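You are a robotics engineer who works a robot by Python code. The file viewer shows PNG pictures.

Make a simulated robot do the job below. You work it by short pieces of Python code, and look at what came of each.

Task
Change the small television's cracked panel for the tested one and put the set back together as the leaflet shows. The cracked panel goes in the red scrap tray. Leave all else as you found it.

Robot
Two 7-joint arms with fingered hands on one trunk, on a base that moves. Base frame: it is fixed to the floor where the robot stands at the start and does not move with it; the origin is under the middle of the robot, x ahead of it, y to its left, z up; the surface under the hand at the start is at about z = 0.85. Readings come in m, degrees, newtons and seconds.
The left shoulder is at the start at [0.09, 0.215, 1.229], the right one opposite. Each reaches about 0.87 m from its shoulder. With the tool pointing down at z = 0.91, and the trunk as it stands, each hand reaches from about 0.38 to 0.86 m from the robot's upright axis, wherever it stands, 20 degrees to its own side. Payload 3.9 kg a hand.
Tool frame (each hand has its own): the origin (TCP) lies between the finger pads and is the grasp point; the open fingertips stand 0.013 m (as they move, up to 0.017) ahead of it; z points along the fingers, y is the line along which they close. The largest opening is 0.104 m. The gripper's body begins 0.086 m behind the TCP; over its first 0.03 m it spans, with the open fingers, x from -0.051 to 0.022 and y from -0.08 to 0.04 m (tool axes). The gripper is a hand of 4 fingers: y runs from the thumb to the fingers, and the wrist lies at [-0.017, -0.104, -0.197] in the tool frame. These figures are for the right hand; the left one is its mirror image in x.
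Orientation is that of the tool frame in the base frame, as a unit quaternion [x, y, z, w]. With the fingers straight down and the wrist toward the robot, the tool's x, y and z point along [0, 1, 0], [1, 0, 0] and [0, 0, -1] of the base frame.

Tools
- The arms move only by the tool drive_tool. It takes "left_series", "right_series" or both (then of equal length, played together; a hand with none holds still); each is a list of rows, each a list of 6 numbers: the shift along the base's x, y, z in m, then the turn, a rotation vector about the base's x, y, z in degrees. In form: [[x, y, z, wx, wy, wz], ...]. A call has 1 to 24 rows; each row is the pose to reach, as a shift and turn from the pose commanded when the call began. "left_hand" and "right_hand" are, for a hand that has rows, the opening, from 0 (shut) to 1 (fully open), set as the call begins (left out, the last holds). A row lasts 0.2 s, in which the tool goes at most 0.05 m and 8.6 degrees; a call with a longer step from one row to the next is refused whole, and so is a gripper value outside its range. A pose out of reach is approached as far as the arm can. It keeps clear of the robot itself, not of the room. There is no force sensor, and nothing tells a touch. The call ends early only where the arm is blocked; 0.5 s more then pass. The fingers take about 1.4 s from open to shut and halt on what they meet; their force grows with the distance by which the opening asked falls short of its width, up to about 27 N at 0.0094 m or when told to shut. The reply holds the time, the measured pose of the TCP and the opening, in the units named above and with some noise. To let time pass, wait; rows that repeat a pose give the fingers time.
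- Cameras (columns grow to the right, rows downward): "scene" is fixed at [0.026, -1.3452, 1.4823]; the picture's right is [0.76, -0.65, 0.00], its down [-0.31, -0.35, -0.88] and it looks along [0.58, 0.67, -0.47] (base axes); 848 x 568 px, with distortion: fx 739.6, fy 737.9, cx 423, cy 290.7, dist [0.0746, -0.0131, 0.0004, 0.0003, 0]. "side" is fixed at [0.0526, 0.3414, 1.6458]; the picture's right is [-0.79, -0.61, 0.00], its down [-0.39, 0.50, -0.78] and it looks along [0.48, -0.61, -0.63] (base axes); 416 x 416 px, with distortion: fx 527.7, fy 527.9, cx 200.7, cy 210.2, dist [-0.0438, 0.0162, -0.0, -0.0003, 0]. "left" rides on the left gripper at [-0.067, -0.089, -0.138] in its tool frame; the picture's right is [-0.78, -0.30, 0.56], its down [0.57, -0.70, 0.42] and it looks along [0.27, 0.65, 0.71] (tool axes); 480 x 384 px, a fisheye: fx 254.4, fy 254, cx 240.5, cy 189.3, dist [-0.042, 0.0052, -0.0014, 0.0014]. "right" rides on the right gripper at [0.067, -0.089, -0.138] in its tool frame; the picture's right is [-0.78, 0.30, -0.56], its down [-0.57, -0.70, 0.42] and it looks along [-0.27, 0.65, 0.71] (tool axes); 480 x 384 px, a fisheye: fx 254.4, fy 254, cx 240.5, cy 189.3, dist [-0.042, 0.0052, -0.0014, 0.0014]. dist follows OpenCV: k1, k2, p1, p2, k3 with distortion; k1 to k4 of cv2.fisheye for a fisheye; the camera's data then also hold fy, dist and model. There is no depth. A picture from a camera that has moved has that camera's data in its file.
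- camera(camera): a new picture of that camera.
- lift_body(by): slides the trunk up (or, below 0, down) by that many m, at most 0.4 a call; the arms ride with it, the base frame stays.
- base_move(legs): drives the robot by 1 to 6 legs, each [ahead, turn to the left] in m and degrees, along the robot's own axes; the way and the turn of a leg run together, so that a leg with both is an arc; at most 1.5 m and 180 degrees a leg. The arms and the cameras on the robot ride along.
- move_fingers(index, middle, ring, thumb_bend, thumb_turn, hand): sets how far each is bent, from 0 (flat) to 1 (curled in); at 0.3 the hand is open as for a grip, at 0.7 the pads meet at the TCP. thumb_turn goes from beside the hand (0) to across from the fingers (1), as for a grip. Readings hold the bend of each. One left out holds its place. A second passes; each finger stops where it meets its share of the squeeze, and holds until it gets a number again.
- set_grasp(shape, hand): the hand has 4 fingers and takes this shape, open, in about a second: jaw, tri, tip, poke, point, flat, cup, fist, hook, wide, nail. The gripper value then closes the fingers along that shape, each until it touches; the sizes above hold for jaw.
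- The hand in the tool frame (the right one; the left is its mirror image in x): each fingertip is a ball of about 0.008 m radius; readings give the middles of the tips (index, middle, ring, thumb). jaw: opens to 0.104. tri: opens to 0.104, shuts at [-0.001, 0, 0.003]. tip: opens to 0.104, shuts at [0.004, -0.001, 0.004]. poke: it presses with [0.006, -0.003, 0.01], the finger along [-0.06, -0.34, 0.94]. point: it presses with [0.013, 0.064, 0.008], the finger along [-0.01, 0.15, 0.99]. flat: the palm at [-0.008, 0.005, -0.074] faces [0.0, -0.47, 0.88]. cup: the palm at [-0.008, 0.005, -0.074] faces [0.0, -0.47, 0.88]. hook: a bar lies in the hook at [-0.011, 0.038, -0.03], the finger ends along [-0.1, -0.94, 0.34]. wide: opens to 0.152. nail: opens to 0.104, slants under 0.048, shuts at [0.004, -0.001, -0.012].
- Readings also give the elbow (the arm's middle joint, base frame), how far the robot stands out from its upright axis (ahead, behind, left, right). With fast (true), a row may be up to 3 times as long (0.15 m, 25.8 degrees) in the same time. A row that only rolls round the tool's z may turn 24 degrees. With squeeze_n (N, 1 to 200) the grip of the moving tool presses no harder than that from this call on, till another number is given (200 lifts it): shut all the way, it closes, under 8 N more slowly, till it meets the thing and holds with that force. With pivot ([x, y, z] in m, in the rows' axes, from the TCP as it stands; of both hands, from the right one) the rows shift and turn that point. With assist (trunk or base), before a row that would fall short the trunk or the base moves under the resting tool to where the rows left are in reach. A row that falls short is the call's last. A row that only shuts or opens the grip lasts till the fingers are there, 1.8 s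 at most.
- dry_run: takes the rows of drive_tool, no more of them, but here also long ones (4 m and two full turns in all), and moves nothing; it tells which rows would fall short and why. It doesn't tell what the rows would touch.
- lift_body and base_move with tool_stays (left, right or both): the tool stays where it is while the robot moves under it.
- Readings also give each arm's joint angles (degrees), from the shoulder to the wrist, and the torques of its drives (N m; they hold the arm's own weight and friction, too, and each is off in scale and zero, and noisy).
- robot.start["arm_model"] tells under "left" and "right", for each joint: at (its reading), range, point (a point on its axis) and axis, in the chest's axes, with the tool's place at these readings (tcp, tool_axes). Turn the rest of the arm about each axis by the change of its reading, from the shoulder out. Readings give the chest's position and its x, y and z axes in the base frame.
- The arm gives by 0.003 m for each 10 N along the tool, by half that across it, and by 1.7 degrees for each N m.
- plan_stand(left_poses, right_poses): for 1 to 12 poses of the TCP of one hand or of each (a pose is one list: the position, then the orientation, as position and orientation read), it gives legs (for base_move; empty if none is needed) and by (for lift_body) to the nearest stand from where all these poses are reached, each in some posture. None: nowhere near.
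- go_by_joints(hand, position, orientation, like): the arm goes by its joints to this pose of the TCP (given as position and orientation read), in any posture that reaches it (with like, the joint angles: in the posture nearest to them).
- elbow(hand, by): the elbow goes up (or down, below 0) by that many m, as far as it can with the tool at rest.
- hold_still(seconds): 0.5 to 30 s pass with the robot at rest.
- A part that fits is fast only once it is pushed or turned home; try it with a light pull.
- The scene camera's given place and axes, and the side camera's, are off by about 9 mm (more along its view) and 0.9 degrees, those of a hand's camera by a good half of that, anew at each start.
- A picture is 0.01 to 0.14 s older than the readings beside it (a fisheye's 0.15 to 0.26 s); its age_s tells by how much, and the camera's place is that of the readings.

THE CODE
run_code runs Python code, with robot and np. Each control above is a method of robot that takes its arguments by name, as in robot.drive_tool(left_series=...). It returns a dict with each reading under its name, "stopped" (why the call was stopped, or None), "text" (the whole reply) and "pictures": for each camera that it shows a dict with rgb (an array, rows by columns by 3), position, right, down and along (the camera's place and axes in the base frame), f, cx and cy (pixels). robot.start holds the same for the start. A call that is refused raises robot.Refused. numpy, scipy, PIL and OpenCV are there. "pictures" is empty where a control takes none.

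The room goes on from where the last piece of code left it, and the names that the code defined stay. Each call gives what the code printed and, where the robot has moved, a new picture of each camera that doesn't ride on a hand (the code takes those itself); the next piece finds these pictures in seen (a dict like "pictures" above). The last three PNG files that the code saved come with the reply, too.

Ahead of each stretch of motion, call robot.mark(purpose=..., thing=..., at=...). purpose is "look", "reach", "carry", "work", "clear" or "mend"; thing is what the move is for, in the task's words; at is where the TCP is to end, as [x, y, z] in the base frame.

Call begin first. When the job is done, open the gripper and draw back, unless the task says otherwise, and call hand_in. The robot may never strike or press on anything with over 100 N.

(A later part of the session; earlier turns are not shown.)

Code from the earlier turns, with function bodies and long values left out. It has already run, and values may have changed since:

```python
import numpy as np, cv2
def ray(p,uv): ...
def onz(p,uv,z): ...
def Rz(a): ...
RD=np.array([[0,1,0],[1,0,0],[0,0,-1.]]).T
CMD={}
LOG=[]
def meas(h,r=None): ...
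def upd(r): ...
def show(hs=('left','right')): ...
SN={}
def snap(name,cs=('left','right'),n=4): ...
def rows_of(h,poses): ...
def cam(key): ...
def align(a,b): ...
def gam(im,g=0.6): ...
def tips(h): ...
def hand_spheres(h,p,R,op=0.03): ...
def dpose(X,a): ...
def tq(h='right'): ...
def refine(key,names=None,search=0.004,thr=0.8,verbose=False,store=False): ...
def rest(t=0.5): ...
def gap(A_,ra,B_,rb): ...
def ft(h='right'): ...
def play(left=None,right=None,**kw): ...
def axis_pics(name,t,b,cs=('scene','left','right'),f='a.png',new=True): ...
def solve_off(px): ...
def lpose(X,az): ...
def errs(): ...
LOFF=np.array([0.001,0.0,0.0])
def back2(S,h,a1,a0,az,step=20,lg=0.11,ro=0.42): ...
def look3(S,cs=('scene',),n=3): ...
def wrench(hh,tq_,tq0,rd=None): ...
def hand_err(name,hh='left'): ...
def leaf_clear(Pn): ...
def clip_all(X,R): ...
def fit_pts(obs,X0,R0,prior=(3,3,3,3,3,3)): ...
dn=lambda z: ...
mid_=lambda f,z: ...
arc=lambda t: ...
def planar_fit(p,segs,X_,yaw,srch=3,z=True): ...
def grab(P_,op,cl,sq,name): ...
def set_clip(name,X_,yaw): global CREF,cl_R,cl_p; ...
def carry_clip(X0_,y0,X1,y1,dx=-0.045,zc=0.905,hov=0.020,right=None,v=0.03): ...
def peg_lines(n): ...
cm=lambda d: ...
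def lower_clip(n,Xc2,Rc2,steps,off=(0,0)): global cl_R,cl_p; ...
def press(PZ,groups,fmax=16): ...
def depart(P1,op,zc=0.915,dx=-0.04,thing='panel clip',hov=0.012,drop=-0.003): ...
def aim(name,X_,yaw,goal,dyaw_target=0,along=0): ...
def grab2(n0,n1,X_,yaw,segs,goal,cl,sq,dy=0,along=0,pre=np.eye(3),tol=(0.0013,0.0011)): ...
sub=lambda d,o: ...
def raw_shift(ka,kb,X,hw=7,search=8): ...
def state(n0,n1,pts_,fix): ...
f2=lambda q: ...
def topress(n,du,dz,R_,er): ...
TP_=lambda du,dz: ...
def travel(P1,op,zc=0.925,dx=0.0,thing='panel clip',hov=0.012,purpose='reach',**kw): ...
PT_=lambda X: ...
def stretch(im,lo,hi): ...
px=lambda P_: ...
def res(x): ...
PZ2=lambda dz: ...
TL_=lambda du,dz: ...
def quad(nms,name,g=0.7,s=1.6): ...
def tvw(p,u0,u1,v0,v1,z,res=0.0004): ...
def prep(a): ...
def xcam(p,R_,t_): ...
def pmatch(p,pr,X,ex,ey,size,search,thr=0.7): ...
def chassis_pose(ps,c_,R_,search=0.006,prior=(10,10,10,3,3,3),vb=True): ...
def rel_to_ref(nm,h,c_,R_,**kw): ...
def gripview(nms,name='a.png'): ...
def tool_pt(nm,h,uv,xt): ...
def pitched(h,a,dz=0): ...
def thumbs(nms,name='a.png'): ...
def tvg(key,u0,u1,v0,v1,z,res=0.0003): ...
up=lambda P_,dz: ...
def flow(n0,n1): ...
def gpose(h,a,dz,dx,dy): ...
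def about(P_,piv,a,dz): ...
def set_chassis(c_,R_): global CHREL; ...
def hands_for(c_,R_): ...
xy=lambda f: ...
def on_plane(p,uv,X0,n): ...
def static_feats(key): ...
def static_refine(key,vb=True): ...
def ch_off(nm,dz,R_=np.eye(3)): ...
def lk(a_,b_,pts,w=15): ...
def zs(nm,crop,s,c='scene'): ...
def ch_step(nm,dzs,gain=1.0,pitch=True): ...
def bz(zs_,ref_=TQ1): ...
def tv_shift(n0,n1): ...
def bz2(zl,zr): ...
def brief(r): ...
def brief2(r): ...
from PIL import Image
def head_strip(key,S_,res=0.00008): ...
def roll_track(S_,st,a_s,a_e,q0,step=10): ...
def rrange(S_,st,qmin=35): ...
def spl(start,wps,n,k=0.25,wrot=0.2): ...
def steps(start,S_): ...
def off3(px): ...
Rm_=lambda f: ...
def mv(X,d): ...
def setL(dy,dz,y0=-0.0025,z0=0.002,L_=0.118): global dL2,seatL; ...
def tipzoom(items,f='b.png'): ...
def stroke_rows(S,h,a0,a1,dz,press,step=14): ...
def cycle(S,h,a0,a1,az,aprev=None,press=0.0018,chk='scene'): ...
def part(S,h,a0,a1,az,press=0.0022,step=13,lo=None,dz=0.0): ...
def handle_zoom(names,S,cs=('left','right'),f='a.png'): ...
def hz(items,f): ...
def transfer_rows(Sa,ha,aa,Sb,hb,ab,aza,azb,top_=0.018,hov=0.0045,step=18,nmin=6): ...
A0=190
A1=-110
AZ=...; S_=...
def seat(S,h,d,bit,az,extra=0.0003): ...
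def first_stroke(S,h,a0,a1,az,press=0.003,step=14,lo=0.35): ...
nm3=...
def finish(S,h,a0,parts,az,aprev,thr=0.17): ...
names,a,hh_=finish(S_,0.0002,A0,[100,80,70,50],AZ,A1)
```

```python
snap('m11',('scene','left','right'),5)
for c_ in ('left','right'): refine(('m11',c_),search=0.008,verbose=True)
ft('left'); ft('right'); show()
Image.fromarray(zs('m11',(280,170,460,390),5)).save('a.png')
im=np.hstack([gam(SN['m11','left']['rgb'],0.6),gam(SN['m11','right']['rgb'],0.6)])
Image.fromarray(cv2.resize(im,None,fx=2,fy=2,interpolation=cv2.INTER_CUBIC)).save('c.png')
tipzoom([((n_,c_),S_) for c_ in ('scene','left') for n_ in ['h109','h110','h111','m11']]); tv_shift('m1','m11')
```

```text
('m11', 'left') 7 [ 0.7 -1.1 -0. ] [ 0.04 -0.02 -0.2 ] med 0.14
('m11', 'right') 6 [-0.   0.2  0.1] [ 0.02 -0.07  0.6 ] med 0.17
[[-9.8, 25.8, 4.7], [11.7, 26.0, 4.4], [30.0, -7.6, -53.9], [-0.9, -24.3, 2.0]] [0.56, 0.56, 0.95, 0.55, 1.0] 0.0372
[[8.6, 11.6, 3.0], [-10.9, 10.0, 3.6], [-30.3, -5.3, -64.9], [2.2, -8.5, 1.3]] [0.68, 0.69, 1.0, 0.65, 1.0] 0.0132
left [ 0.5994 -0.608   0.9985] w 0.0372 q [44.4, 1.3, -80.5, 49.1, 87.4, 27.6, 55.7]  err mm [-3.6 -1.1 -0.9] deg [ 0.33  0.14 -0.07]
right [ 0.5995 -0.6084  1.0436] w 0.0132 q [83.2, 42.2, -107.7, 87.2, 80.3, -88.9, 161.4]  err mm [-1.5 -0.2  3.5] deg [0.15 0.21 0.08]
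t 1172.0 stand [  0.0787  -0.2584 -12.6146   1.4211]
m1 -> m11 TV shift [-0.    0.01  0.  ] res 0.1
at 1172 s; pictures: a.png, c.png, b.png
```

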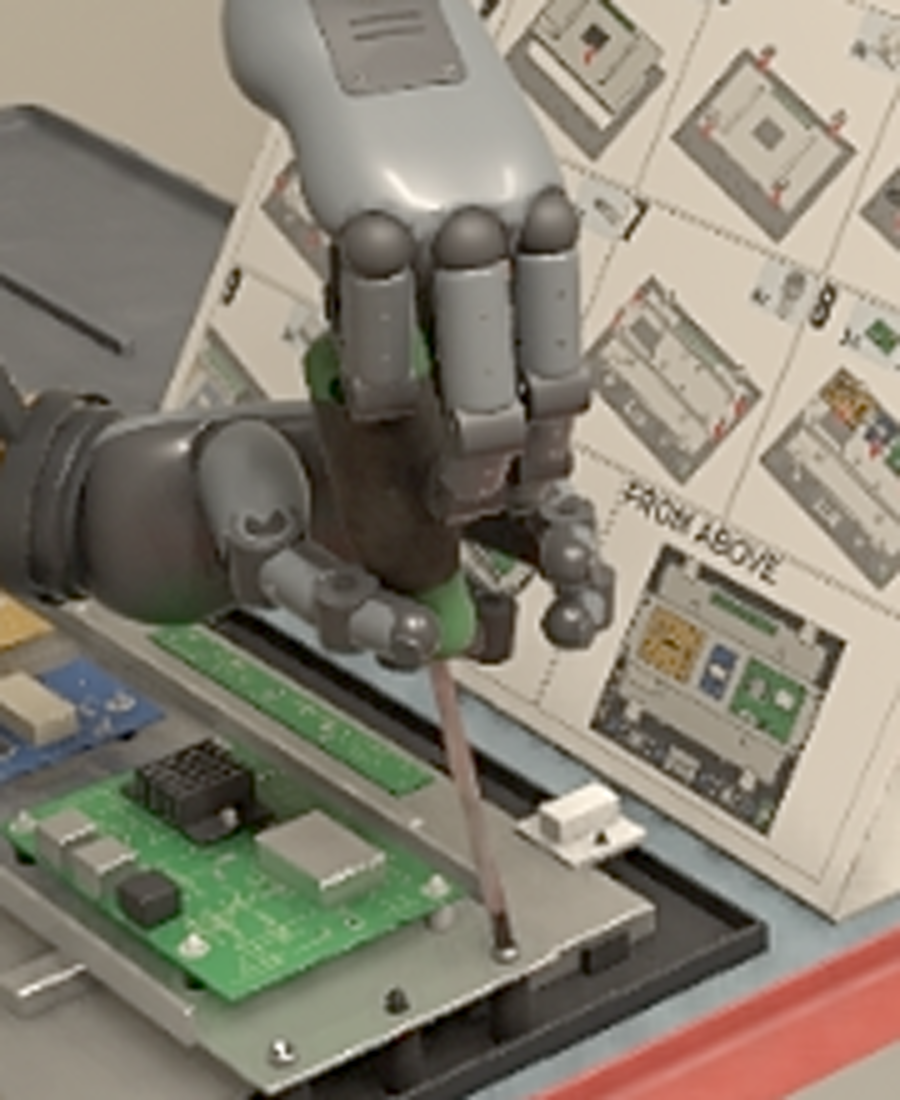

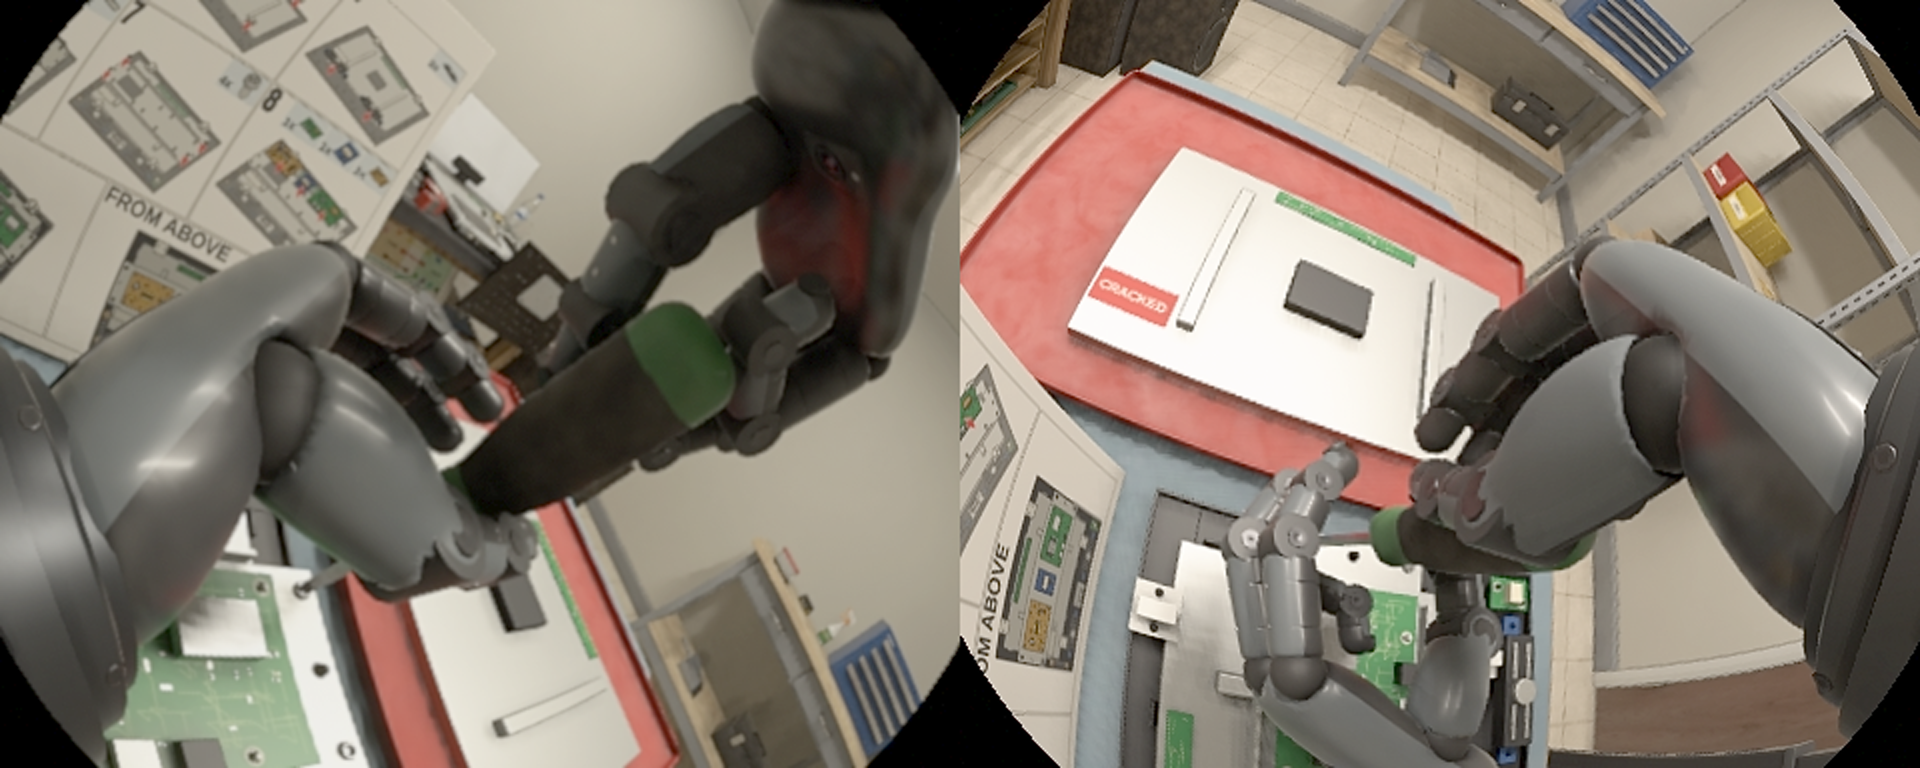

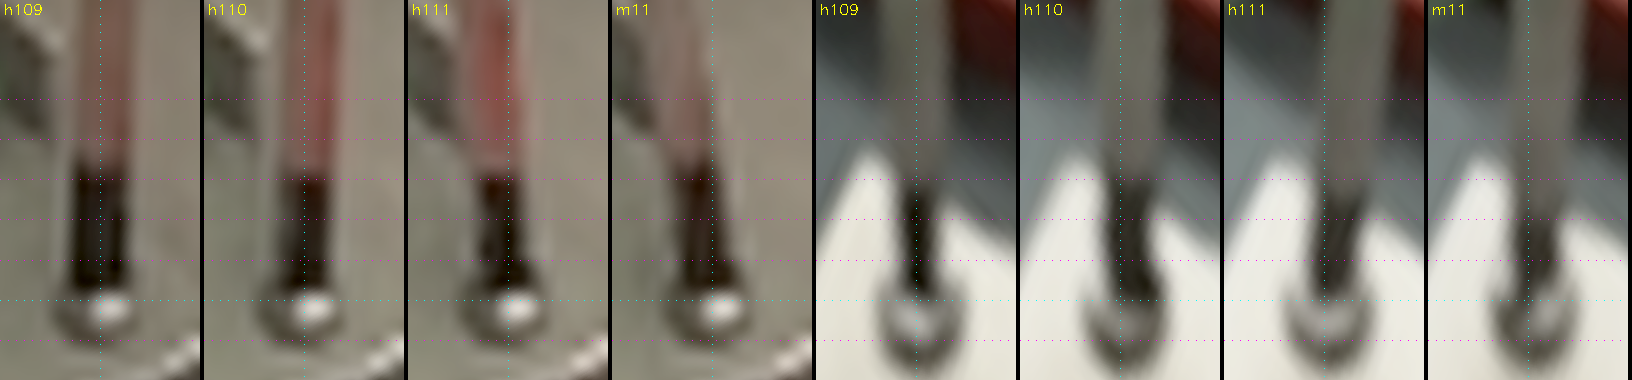

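```python
def tri2(obs):
    A=np.zeros((3,3)); b=np.zeros(3)
    for k_,uv in obs:
        p=cam(k_); d=ray(p,np.array(uv,float))[0]; d/=np.linalg.norm(d); M=np.eye(3)-np.outer(d,d); A+=M; b+=M@p['position']
    return np.linalg.solve(A,b)
Xb=tri2([(('m11','scene'),(352.5,243)),(('m11','left'),(339,181))]); print(Xb,Xb-S_)
dd=(S_-Xb)/np.linalg.norm(S_-Xb)
axis_pics('m11',S_,S_-dd*0.205,cs=('scene','left','right'),new=False)
print('left tips',np.round(tips('left'),4)); print('right tips',np.round(tips('right'),4))
for h in ('left','right'):
    for X in tips(h):
        v=X-S_; s_=-v@dd; print(h,round(s_*1e3,1),round(np.linalg.norm(v+s_*dd)*1e3,1),np.round((v+s_*dd)*1e3,1))
```

```text
[ 0.5779 -0.5862  1.0726] [-0.0213  0.0224  0.1899]
[array([ 0.84, -0.53,  0.16]), array([-0.92, -0.39, -0.06]), array([-0.23,  0.96, -0.14])]
left tips [[ 0.6246 -0.6168  1.007 ]
 [ 0.6244 -0.6144  0.9856]
 [ 0.598  -0.5509  0.974 ]
 [ 0.5751 -0.6071  1.    ]]
right tips [[ 0.6036 -0.6222  1.0405]
 [ 0.5858 -0.6141  1.04  ]
 [ 0.5731 -0.5933  1.1086]
 [ 0.6045 -0.6012  1.0423]]
left 118.9 44.9 [ 38.5 -22.1   6.9]
left 98.1 40.4 [ 36.  -17.2   6.1]
left 97.0 47.6 [ 9.5 46.4 -4.4]
left 118.6 16.5 [-11.1 -12.3   0.2]
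right 153.7 38.6 [ 21.4 -31.6   6.1]
right 156.1 24.2 [  3.9 -23.7   3.2]
right 227.7 11.3 [ -1.  -11.2   1.2]
right 157.8 25.5 [ 22.7 -11.    3.8]
at 1172 s; pictures: a.png
```

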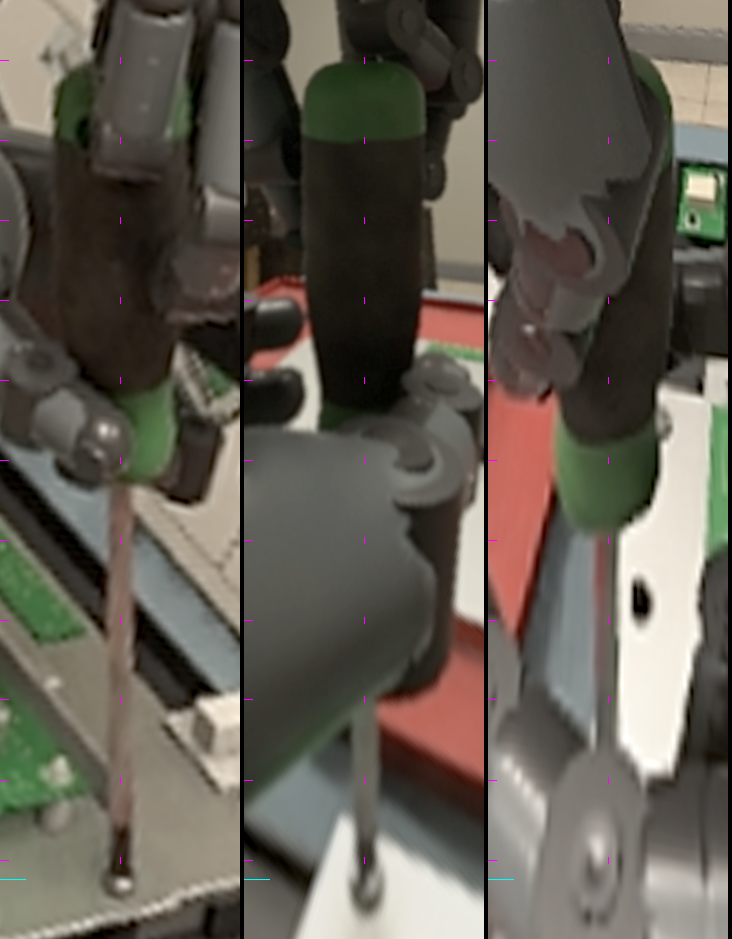

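```python
for nm_ in ('h102','h104','h107','h109','h110','h111','h112'):
    rd=SN[nm_,'scene']['rd']; print(nm_,rd['left_joint torques'],rd['right_joint torques'],np.round(np.array(rd['right_fingertips'])[[0,1,3],:2].ravel()*1e3,1),np.round(np.array(rd['left_fingertips'])[[0,1,3],1]*1e3,1))
base_l=np.mean([SN[n_,'scene']['rd']['left_joint torques'] for n_ in ('h102','h104','h107','h106')],0); base_r=np.mean([SN[n_,'scene']['rd']['right_joint torques'] for n_ in ('h98','h100','h102','h104','h107')],0)
r_=robot.camera(camera='scene'); print([k for k in r_])
print(wrench('left',tq('left'),base_l),wrench('right',tq('right'),base_r),np.round(tq('left')-base_l,2),np.round(tq('right')-base_r,2))
a_=gam(SN['m11','left']['rgb'],0.45)[110:320,190:450]; b_=gam(SN['m11','right']['rgb'],0.5)[170:384,110:370]
Image.fromarray(cv2.resize(a_,None,fx=5,fy=5,interpolation=cv2.INTER_CUBIC)).save('a.png'); Image.fromarray(cv2.resize(b_,None,fx=5,fy=5,interpolation=cv2.INTER_CUBIC)).save('b.png')
```

```text
h102 [14.33, -3.68, 3.93, 4.83, -0.84, 1.02, 0.02] [16.85, 4.59, 5.86, -2.67, -0.59, -0.45, 0.08] [  8.5  17.8 -11.   19.1   0.2 -20.7] [ 25.6  25.7 -27.3]
h104 [14.08, -3.95, 4.37, 4.63, -0.85, 1.02, -0.01] [16.37, 4.24, 6.02, -2.33, -0.61, -0.46, 0.08] [  7.3  15.6 -10.6  17.5  -0.2 -21.4] [ 26.4  26.3 -27.5]
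h107 [13.88, -4.09, 4.39, 4.79, -0.72, 0.93, -0.07] [17.41, 5.05, 6.02, -2.1, -0.65, -0.36, 0.05] [  8.2  14.5 -10.9  20.3  -1.3 -21.1] [ 25.5  25.9 -27.1]
h109 [13.91, -3.01, 4.52, 4.69, -0.78, 0.93, -0.01] [17.34, 6.93, 5.97, -3.08, 0.92, -0.09, 0.1] [  7.9  13.3 -11.4  19.5  -1.1 -18.3] [ 25.8  26.  -26.8]
h110 [13.88, -3.78, 4.7, 4.69, -0.74, 0.96, -0.07] [13.8, 3.75, 4.17, -3.13, 0.26, -0.48, -0.05] [  7.9  13.3 -11.4  19.5   1.9 -18. ] [ 25.8  26.  -26.8]
h111 [15.02, -2.46, 5.48, 3.4, -0.68, 1.61, 0.06] [12.12, 3.83, 3.53, -1.63, 0.34, -0.65, 0.1] [  8.6  11.6 -10.8  16.1   1.4 -21.4] [ 25.8  26.  -30.6]
h112 [16.4, -2.19, 6.4, 2.98, -0.65, 1.74, 0.15] [14.63, 3.4, 5.29, -1.01, 0.28, -0.39, -0.09] [  8.6  11.6 -10.9  10.    2.2  -8.5] [ 25.8  26.  -24.3]
['stopped', 'text', 'taken', 'pictures']
[ 7.7 -4.8 -0.9] [-3.   1.4 -1.4] [ 2.5   1.48  2.07 -1.72  0.12  0.76  0.16] [-1.8  -0.97 -0.62  1.26  0.78 -0.08 -0.15]
at 1172 s; pictures: a.png, b.png
```

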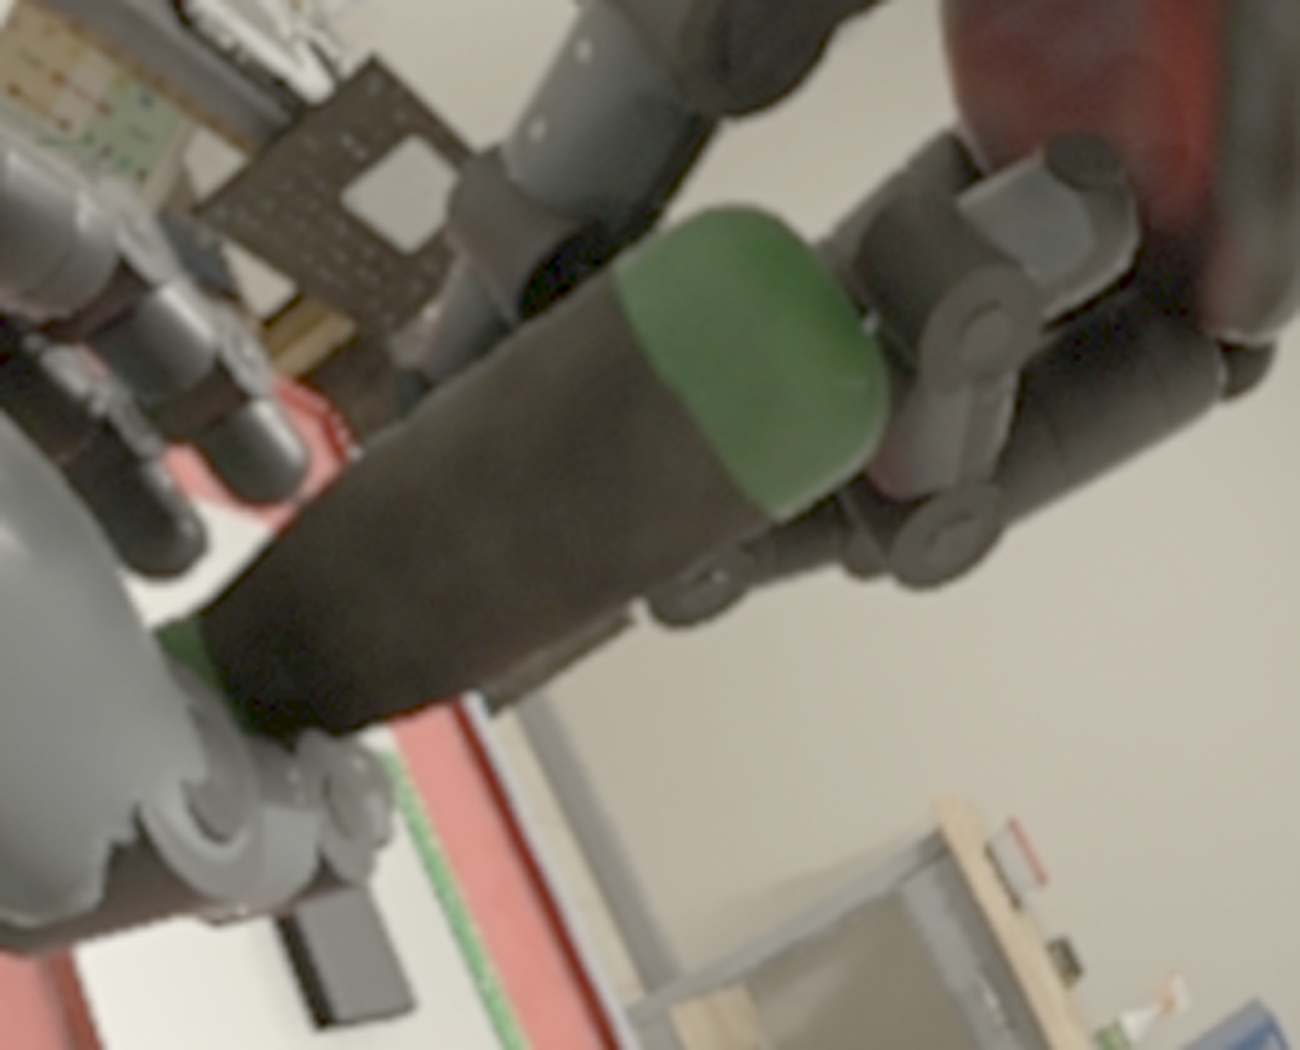

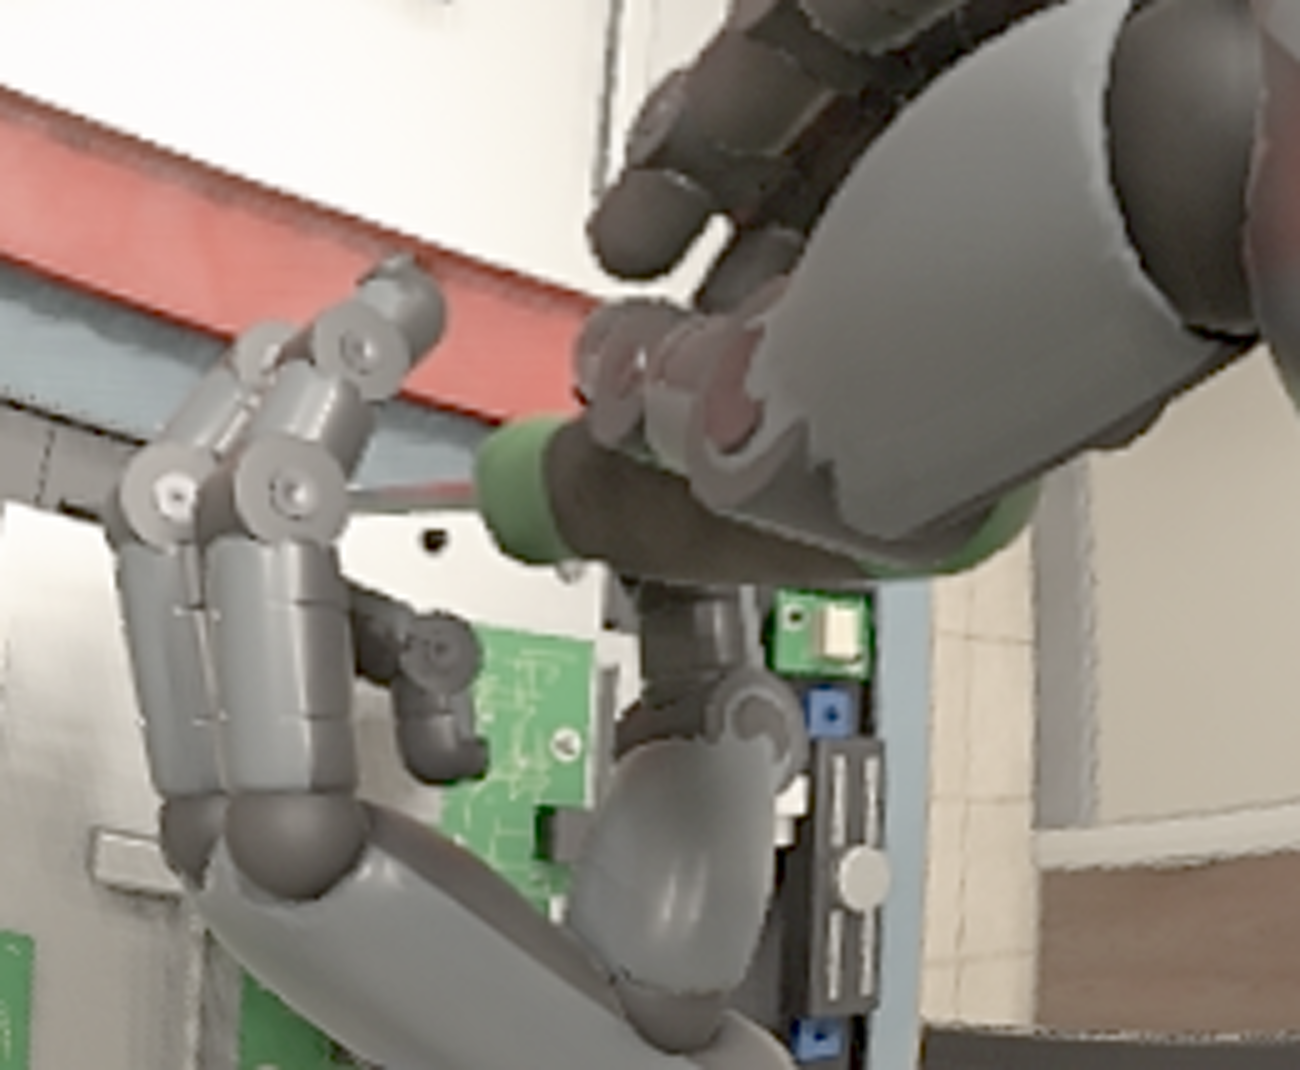

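```python
D_={}
for r in LOG:
    for h in ('left','right'):
        for i in range(3):
            b=r[h+'_bend'][i]
            if b>0.62: D_.setdefault((round(b/0.02)*0.02,i==2),[]).append(np.array(r[h+'_fingertips'][i])[1:]*1e3)
for k_ in sorted(D_): print('%.2f'%k_[0],'ring' if k_[1] else 'i/m ',len(D_[k_]),np.round(np.median(D_[k_],0),1),np.round(np.std(D_[k_],0),1))
pl,Rl=meas('left')
for s_ in (0.088,0.108,0.118,0.128): print(s_,np.round(Rl.T@(S_-dd*s_-pl)*1e3,1))
```

```text
0.64 i/m  400 [16.3  3.6] [1.2 0.8]
0.66 i/m  20 [14.1  3.9] [1.3 1.2]
0.68 i/m  31 [11.6  3.3] [2.6 1.5]
0.68 ring 22 [10.   0.6] [0.7 0.3]
0.70 i/m  52 [7.3 3.6] [4.  1.4]
0.72 i/m  16 [3.7 2.7] [1.9 0.5]
0.78 i/m  1 [-13.8  -7.4] [0. 0.]
0.90 i/m  1 [ -2.9 -41.5] [0. 0.]
0.92 i/m  102 [ -3.6 -46.2] [0.5 0.5]
0.92 ring 6 [ -6.8 -49.2] [0.4 1.2]
0.94 i/m  6 [ -4.3 -47.1] [0.7 0.6]
0.96 i/m  31 [ -3.1 -50.4] [0.7 1.1]
0.96 ring 365 [ -7.1 -54.1] [0.4 0.7]
0.98 i/m  7 [ -3.4 -53.5] [0.6 0.5]
0.98 ring 43 [ -7.1 -58.7] [0.3 0.6]
1.00 i/m  93 [ -2.3 -57. ] [0.6 0.9]
1.00 ring 407 [ -4.3 -64.2] [1.  1.5]
0.088 [ 30.  -10.   -5.6]
0.108 [ 10.6 -13.2  -9.5]
0.118 [  0.9 -14.7 -11.4]
0.128 [ -8.8 -16.3 -13.4]
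at 1172 s; pictures: none, as the robot has not moved
```

```python
robot.mark(purpose='mend',thing='screwdriver',at=[float(v) for v in CMD['left'][0]])
upd(robot.move_fingers(index=0.78,middle=0.78,hand='left')); rest(); ft('left'); ft('right'); errs()
snap('m12',('scene','left','right'),4)
for c_ in ('left','right'): refine(('m12',c_),search=0.008,verbose=True)
print(wrench('left',tq('left'),base_l),wrench('right',tq('right'),base_r))
axis_pics('m12',S_,S_-dd*0.205,cs=('scene','left','right'),new=False)
b_=gam(SN['m12','right']['rgb'],0.5)[170:384,110:370]
Image.fromarray(np.hstack([cv2.resize(b_,None,fx=4,fy=4,interpolation=cv2.INTER_CUBIC),zs('m12',(280,173,460,387),4)])).save('b.png')
```

```text
[[-6.1, -9.2, -10.4], [11.1, -6.3, -11.5], [30.0, -7.6, -53.9], [-0.8, -19.3, 1.3]] [0.78, 0.78, 0.95, 0.6, 1.0] 0.0016
[[8.2, 15.9, 4.4], [-11.7, 16.3, 3.5], [-30.2, -8.0, -53.9], [0.2, -17.5, 2.8]] [0.64, 0.64, 0.95, 0.64, 1.0] 0.0167
left err [-0.1 -2.4 -1. ] rot [0.2 0.1 0. ] w 0.0016  right err [-0.8 -1.   0.6] rot [ 0.   0.2 -0.1] w 0.0167  
('m12', 'left') 7 [-0.4 -1.4  0.5] [ 0.03  0.01 -0.13] med 0.09
('m12', 'right') 3 [ 1.2 -0.5  0.6] [-0.02 -0.03 -0.08] med 0.13
[-0.3  0.8  1.2] [0.1 0.5 4. ]
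[array([ 0.84, -0.53,  0.16]), array([-0.93, -0.37, -0.06]), array([-0.23,  0.96, -0.14])]
at 1174 s; pictures: scene, side, a.png, b.png
```

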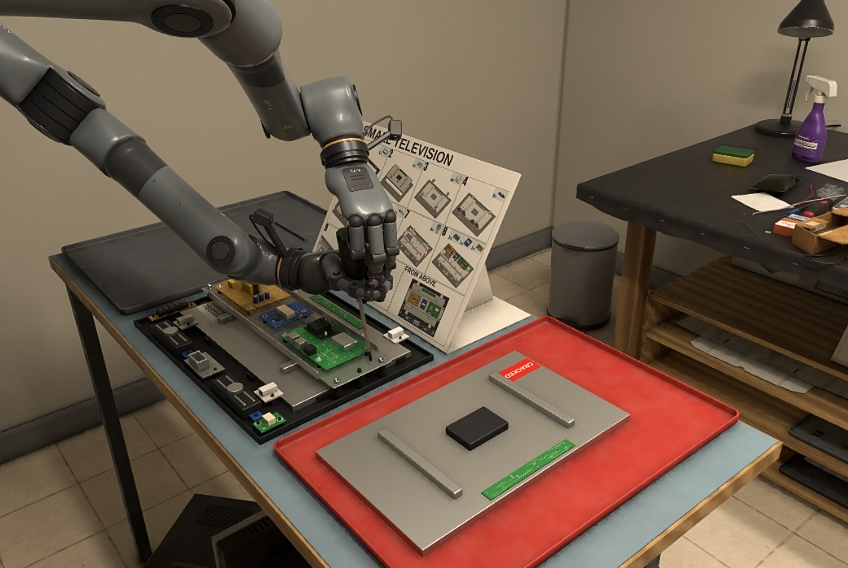

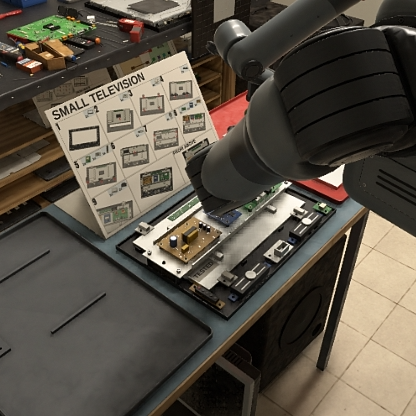

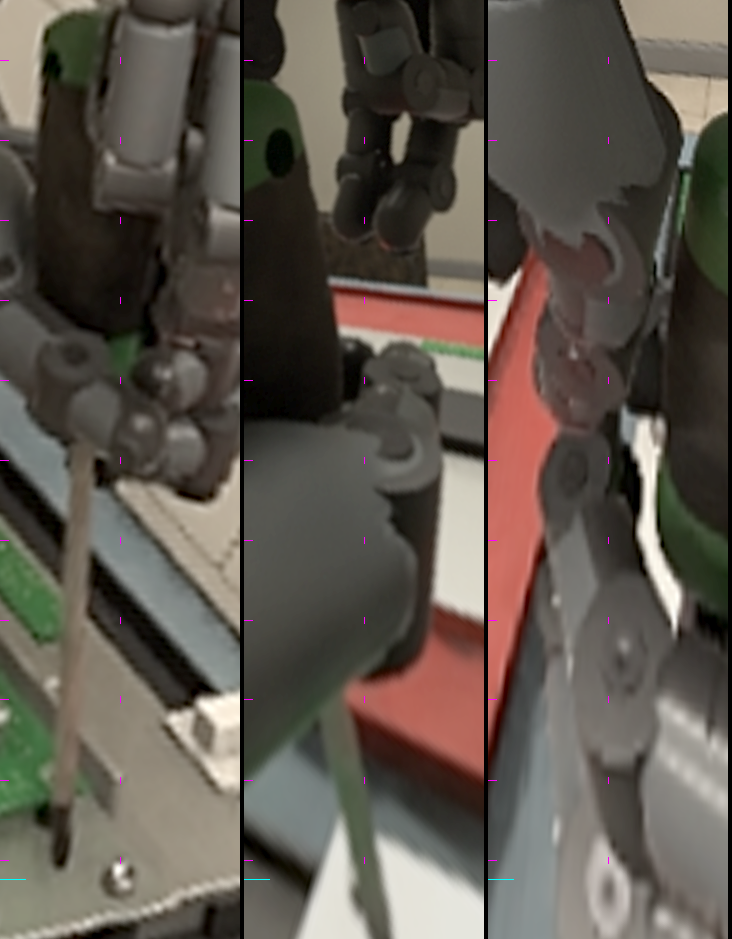

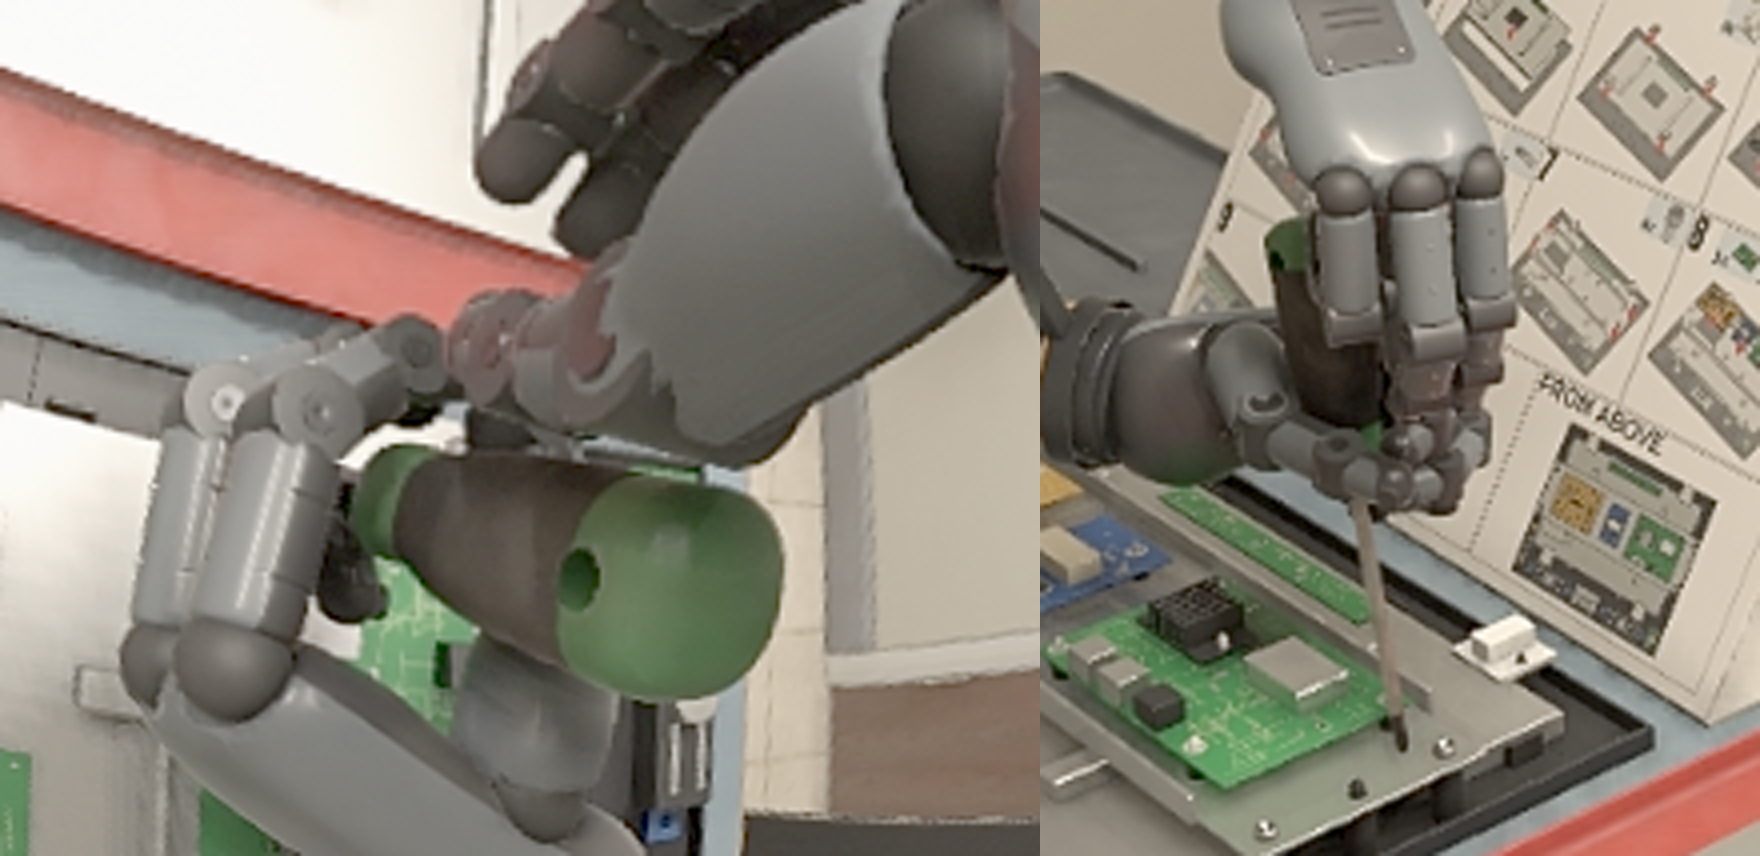

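```python
im=np.hstack([gam(SN['m12','left']['rgb'],0.5),gam(SN['m12','right']['rgb'],0.6)])
Image.fromarray(cv2.resize(im,None,fx=2,fy=2,interpolation=cv2.INTER_CUBIC)).save('c.png')
tp=onz(cam(('m12','scene')),np.array([280+(1402-1040)/4,173+751/4]),0.8805)[0]; print(tp)
Xb=tri2([(('m12','scene'),(280+(1305-1040)/4,173+245/4)),(('m12','right'),(110+660/4,170+585/4))]); print(Xb,np.linalg.norm(Xb-tp))
dd=(tp-Xb)/np.linalg.norm(tp-Xb); print(dd,np.degrees(np.arccos(-dd[2])))
axis_pics('m12',tp,tp-dd*0.206,cs=('scene','left','right'),new=False)
```

```text
[ 0.5885 -0.5974  0.8805]
[ 0.5953 -0.5495  1.0682] 0.19380100868803463
[-0.0353 -0.2471 -0.9683] 14.455992971593298
[array([ 0.83, -0.54,  0.11]), array([-0.75, -0.63,  0.19]), array([ 0.23,  0.94, -0.25])]
at 1174 s; pictures: c.png, a.png
```

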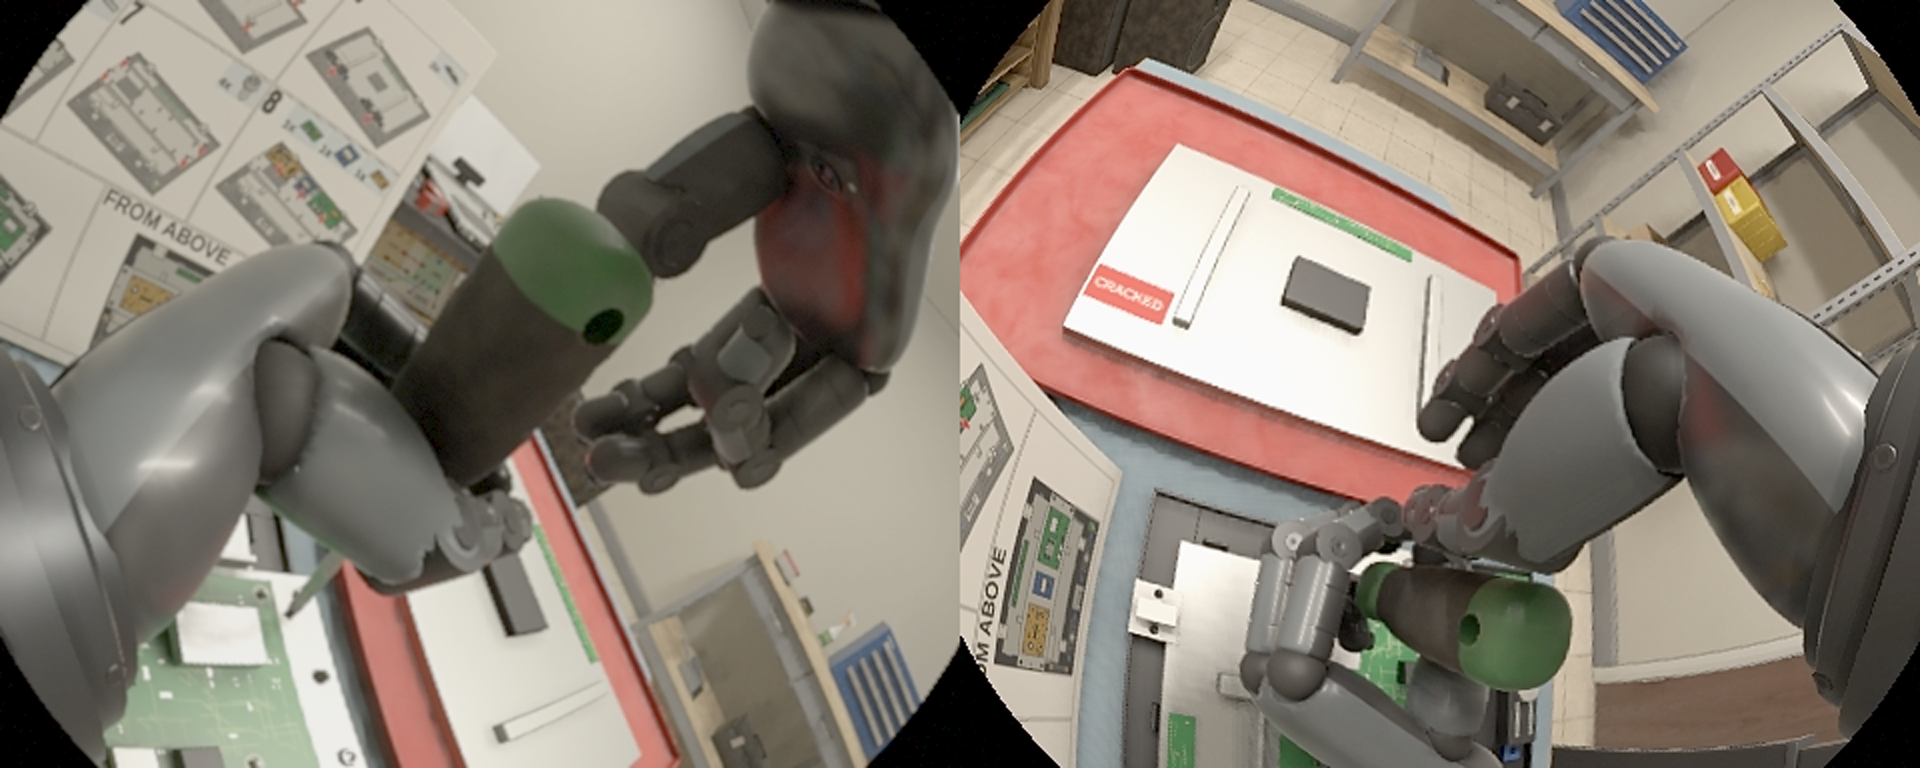

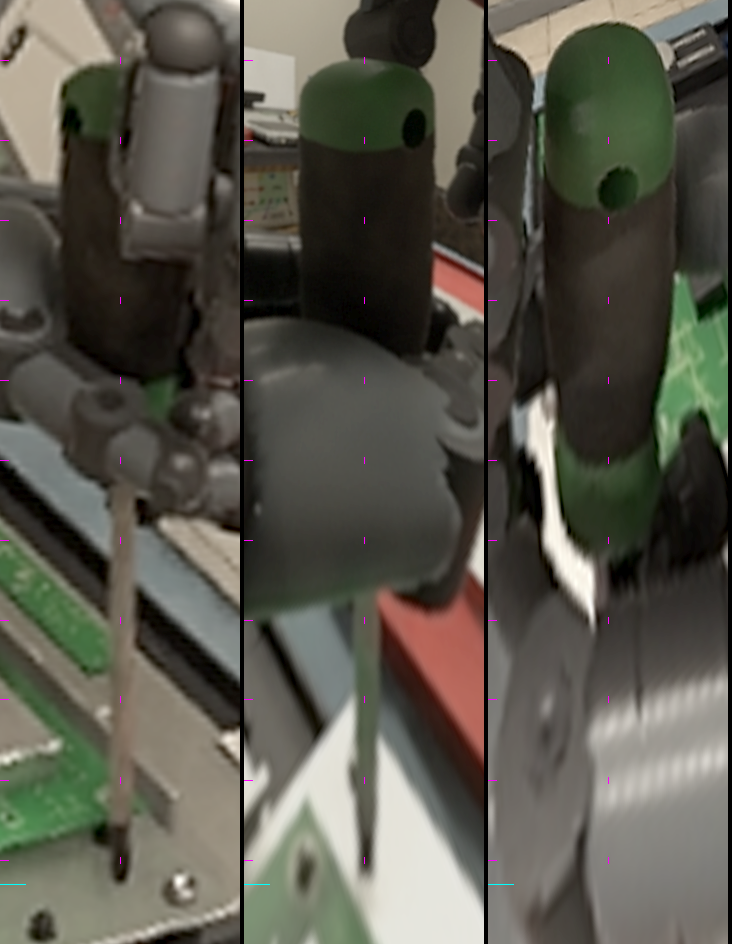

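```python
dt=solve_off([121,367,None]); db=solve_off([None,367,611]); 
tp2=tp+dt; Xb2=tp-dd*0.206+db; dd=(tp2-Xb2)/np.linalg.norm(tp2-Xb2); print(tp2,dd)
AG=180; sG=0.173
Rg=align([0,0,-1],dd)@Rz(AG)@RD; PGR=(tp2-Rg@np.array([-0.0015,0.001,sG+0.001]),Rg); print(PGR[0])
pr,Rr=CMD['right']
PU=(pr+[0,-0.004,0.075],Rr); PA=(PGR[0]-dd*0.072,Rg)
S1_=spl(CMD['right'],[PU],5,k=0.3)
n=17; sp=np.ones(n); sp[0]=sp[-1]=0.5; u=np.cumsum(sp)/sp.sum()
S2_=[(PU[0]+(PA[0]-PU[0])*f+[0,0,0.008*np.sin(np.pi*f)],align([0,0,-1],np.array([0,0,-1.])*(1-f)+dd*f)@Rz(A1+(AG-A1)*f)@RD) for f in u]
S3_=spl(PA,[PGR],7,k=0.35)
print(steps(CMD['right'],S1_+S2_),np.round(PU[0],3),np.round(PA[0],3))
print(robot.dry_run(right_series=rows_of('right',S1_[1::2]+[PU]+S2_+S3_[2::2]))['text'][:300])
AX=np.array([tp2-dd*s_ for s_ in np.arange(0.13,0.1901,0.01)]); AR=np.full(len(AX),0.016)
LS=hand_spheres('left',*meas('left'),0.02)
print('to driver',[round(gap(*hand_spheres('right',*P_,0.017),AX,AR)*1e3) for P_ in [CMD['right']]+S1_],[round(gap(*hand_spheres('right',*P_,0.057),AX,AR)*1e3) for P_ in S2_+S3_])
print('to left',[round(gap(*hand_spheres('right',*P_,0.057),*LS)*1e3) for P_ in S3_])
print('leaflet',min(leaf_clear(hand_spheres('right',*P_,0.057)[0]) for P_ in S2_+S3_))
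```

```text
off [-0.3 -0.9] res [ 0. -0.]
off [-2.1  1.3] res [ 0. -0.]
[ 0.5882 -0.5983  0.8805] [-0.0264 -0.2571 -0.966 ]
[ 0.5938 -0.555   1.0489]
(np.float64(0.019), np.float64(18.1)) [ 0.601 -0.612  1.115] [ 0.596 -0.536  1.119]
every row is in reach
right fingertips at the last pose, as now bent (base frame): [[0.578, -0.564, 1.048], [0.578, -0.545, 1.043], [0.602, -0.512, 1.093], [0.612, -0.556, 1.046]]
to driver [5, 9, 20, 26, 37, 43] [30, 28, 29, 33, 39, 44, 45, 38, 33, 31, 30, 32, 32, 34, 36, 38, 38, 36, 27, 18, 12, 11, 11, 11]
to left [38, 32, 26, 23, 20, 11, 8]
leaflet 0.1723570356507562
at 1174 s; pictures: scene, side
```

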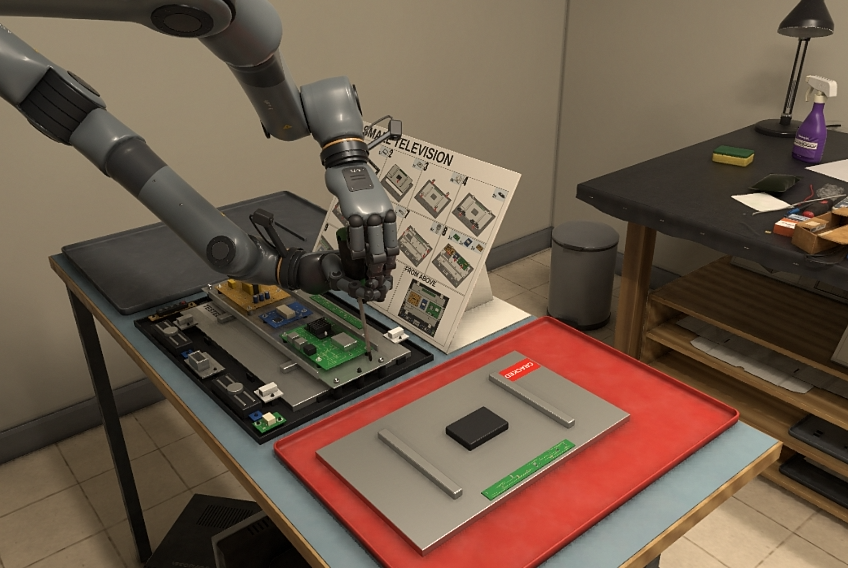

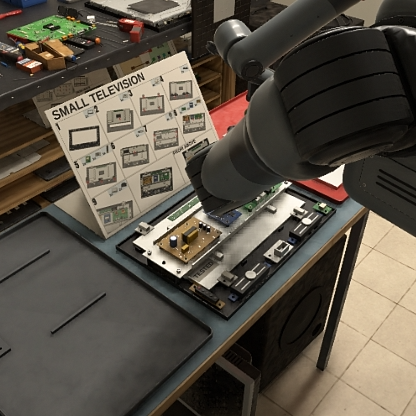

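```python
robot.mark(purpose='mend',thing='screwdriver',at=[float(v) for v in PGR[0]])
play(right=S1_,quiet=True); play(right=S2_,rh=0.55); rest()
snap('m13',('scene','left','right'),4)
for c_ in ('left','right'): refine(('m13',c_),search=0.008,verbose=True)
print(hand_err('m13','right'))
axis_pics('m13',tp2,tp2-dd*0.206,cs=('scene','left','right'),new=False)
```

```text
right [ 0.5958 -0.537   1.1177] w 0.0561 q [88.8, 26.9, -100.1, 60.7, 117.3, -106.9, -141.0]  err mm [ 0.1 -0.5 -0.8] deg [0.2  0.37 0.19]
t 1179.8 stand [  0.0793  -0.2595 -12.6034   1.422 ]
('m13', 'left') 7 [-0.6 -1.4  0.7] [ 0.09 -0.01 -0.08] med 0.14
('m13', 'right') 7 [ 0.5 -0.5 -0.3] [ 0.03 -0.1  -0.05] med 0.24
[ 0.0011 -0.0009 -0.0012]
[array([ 0.84, -0.54,  0.12]), array([-0.76, -0.63,  0.19]), array([ 0.58,  0.78, -0.22])]
at 1180 s; pictures: scene, side, a.png
```

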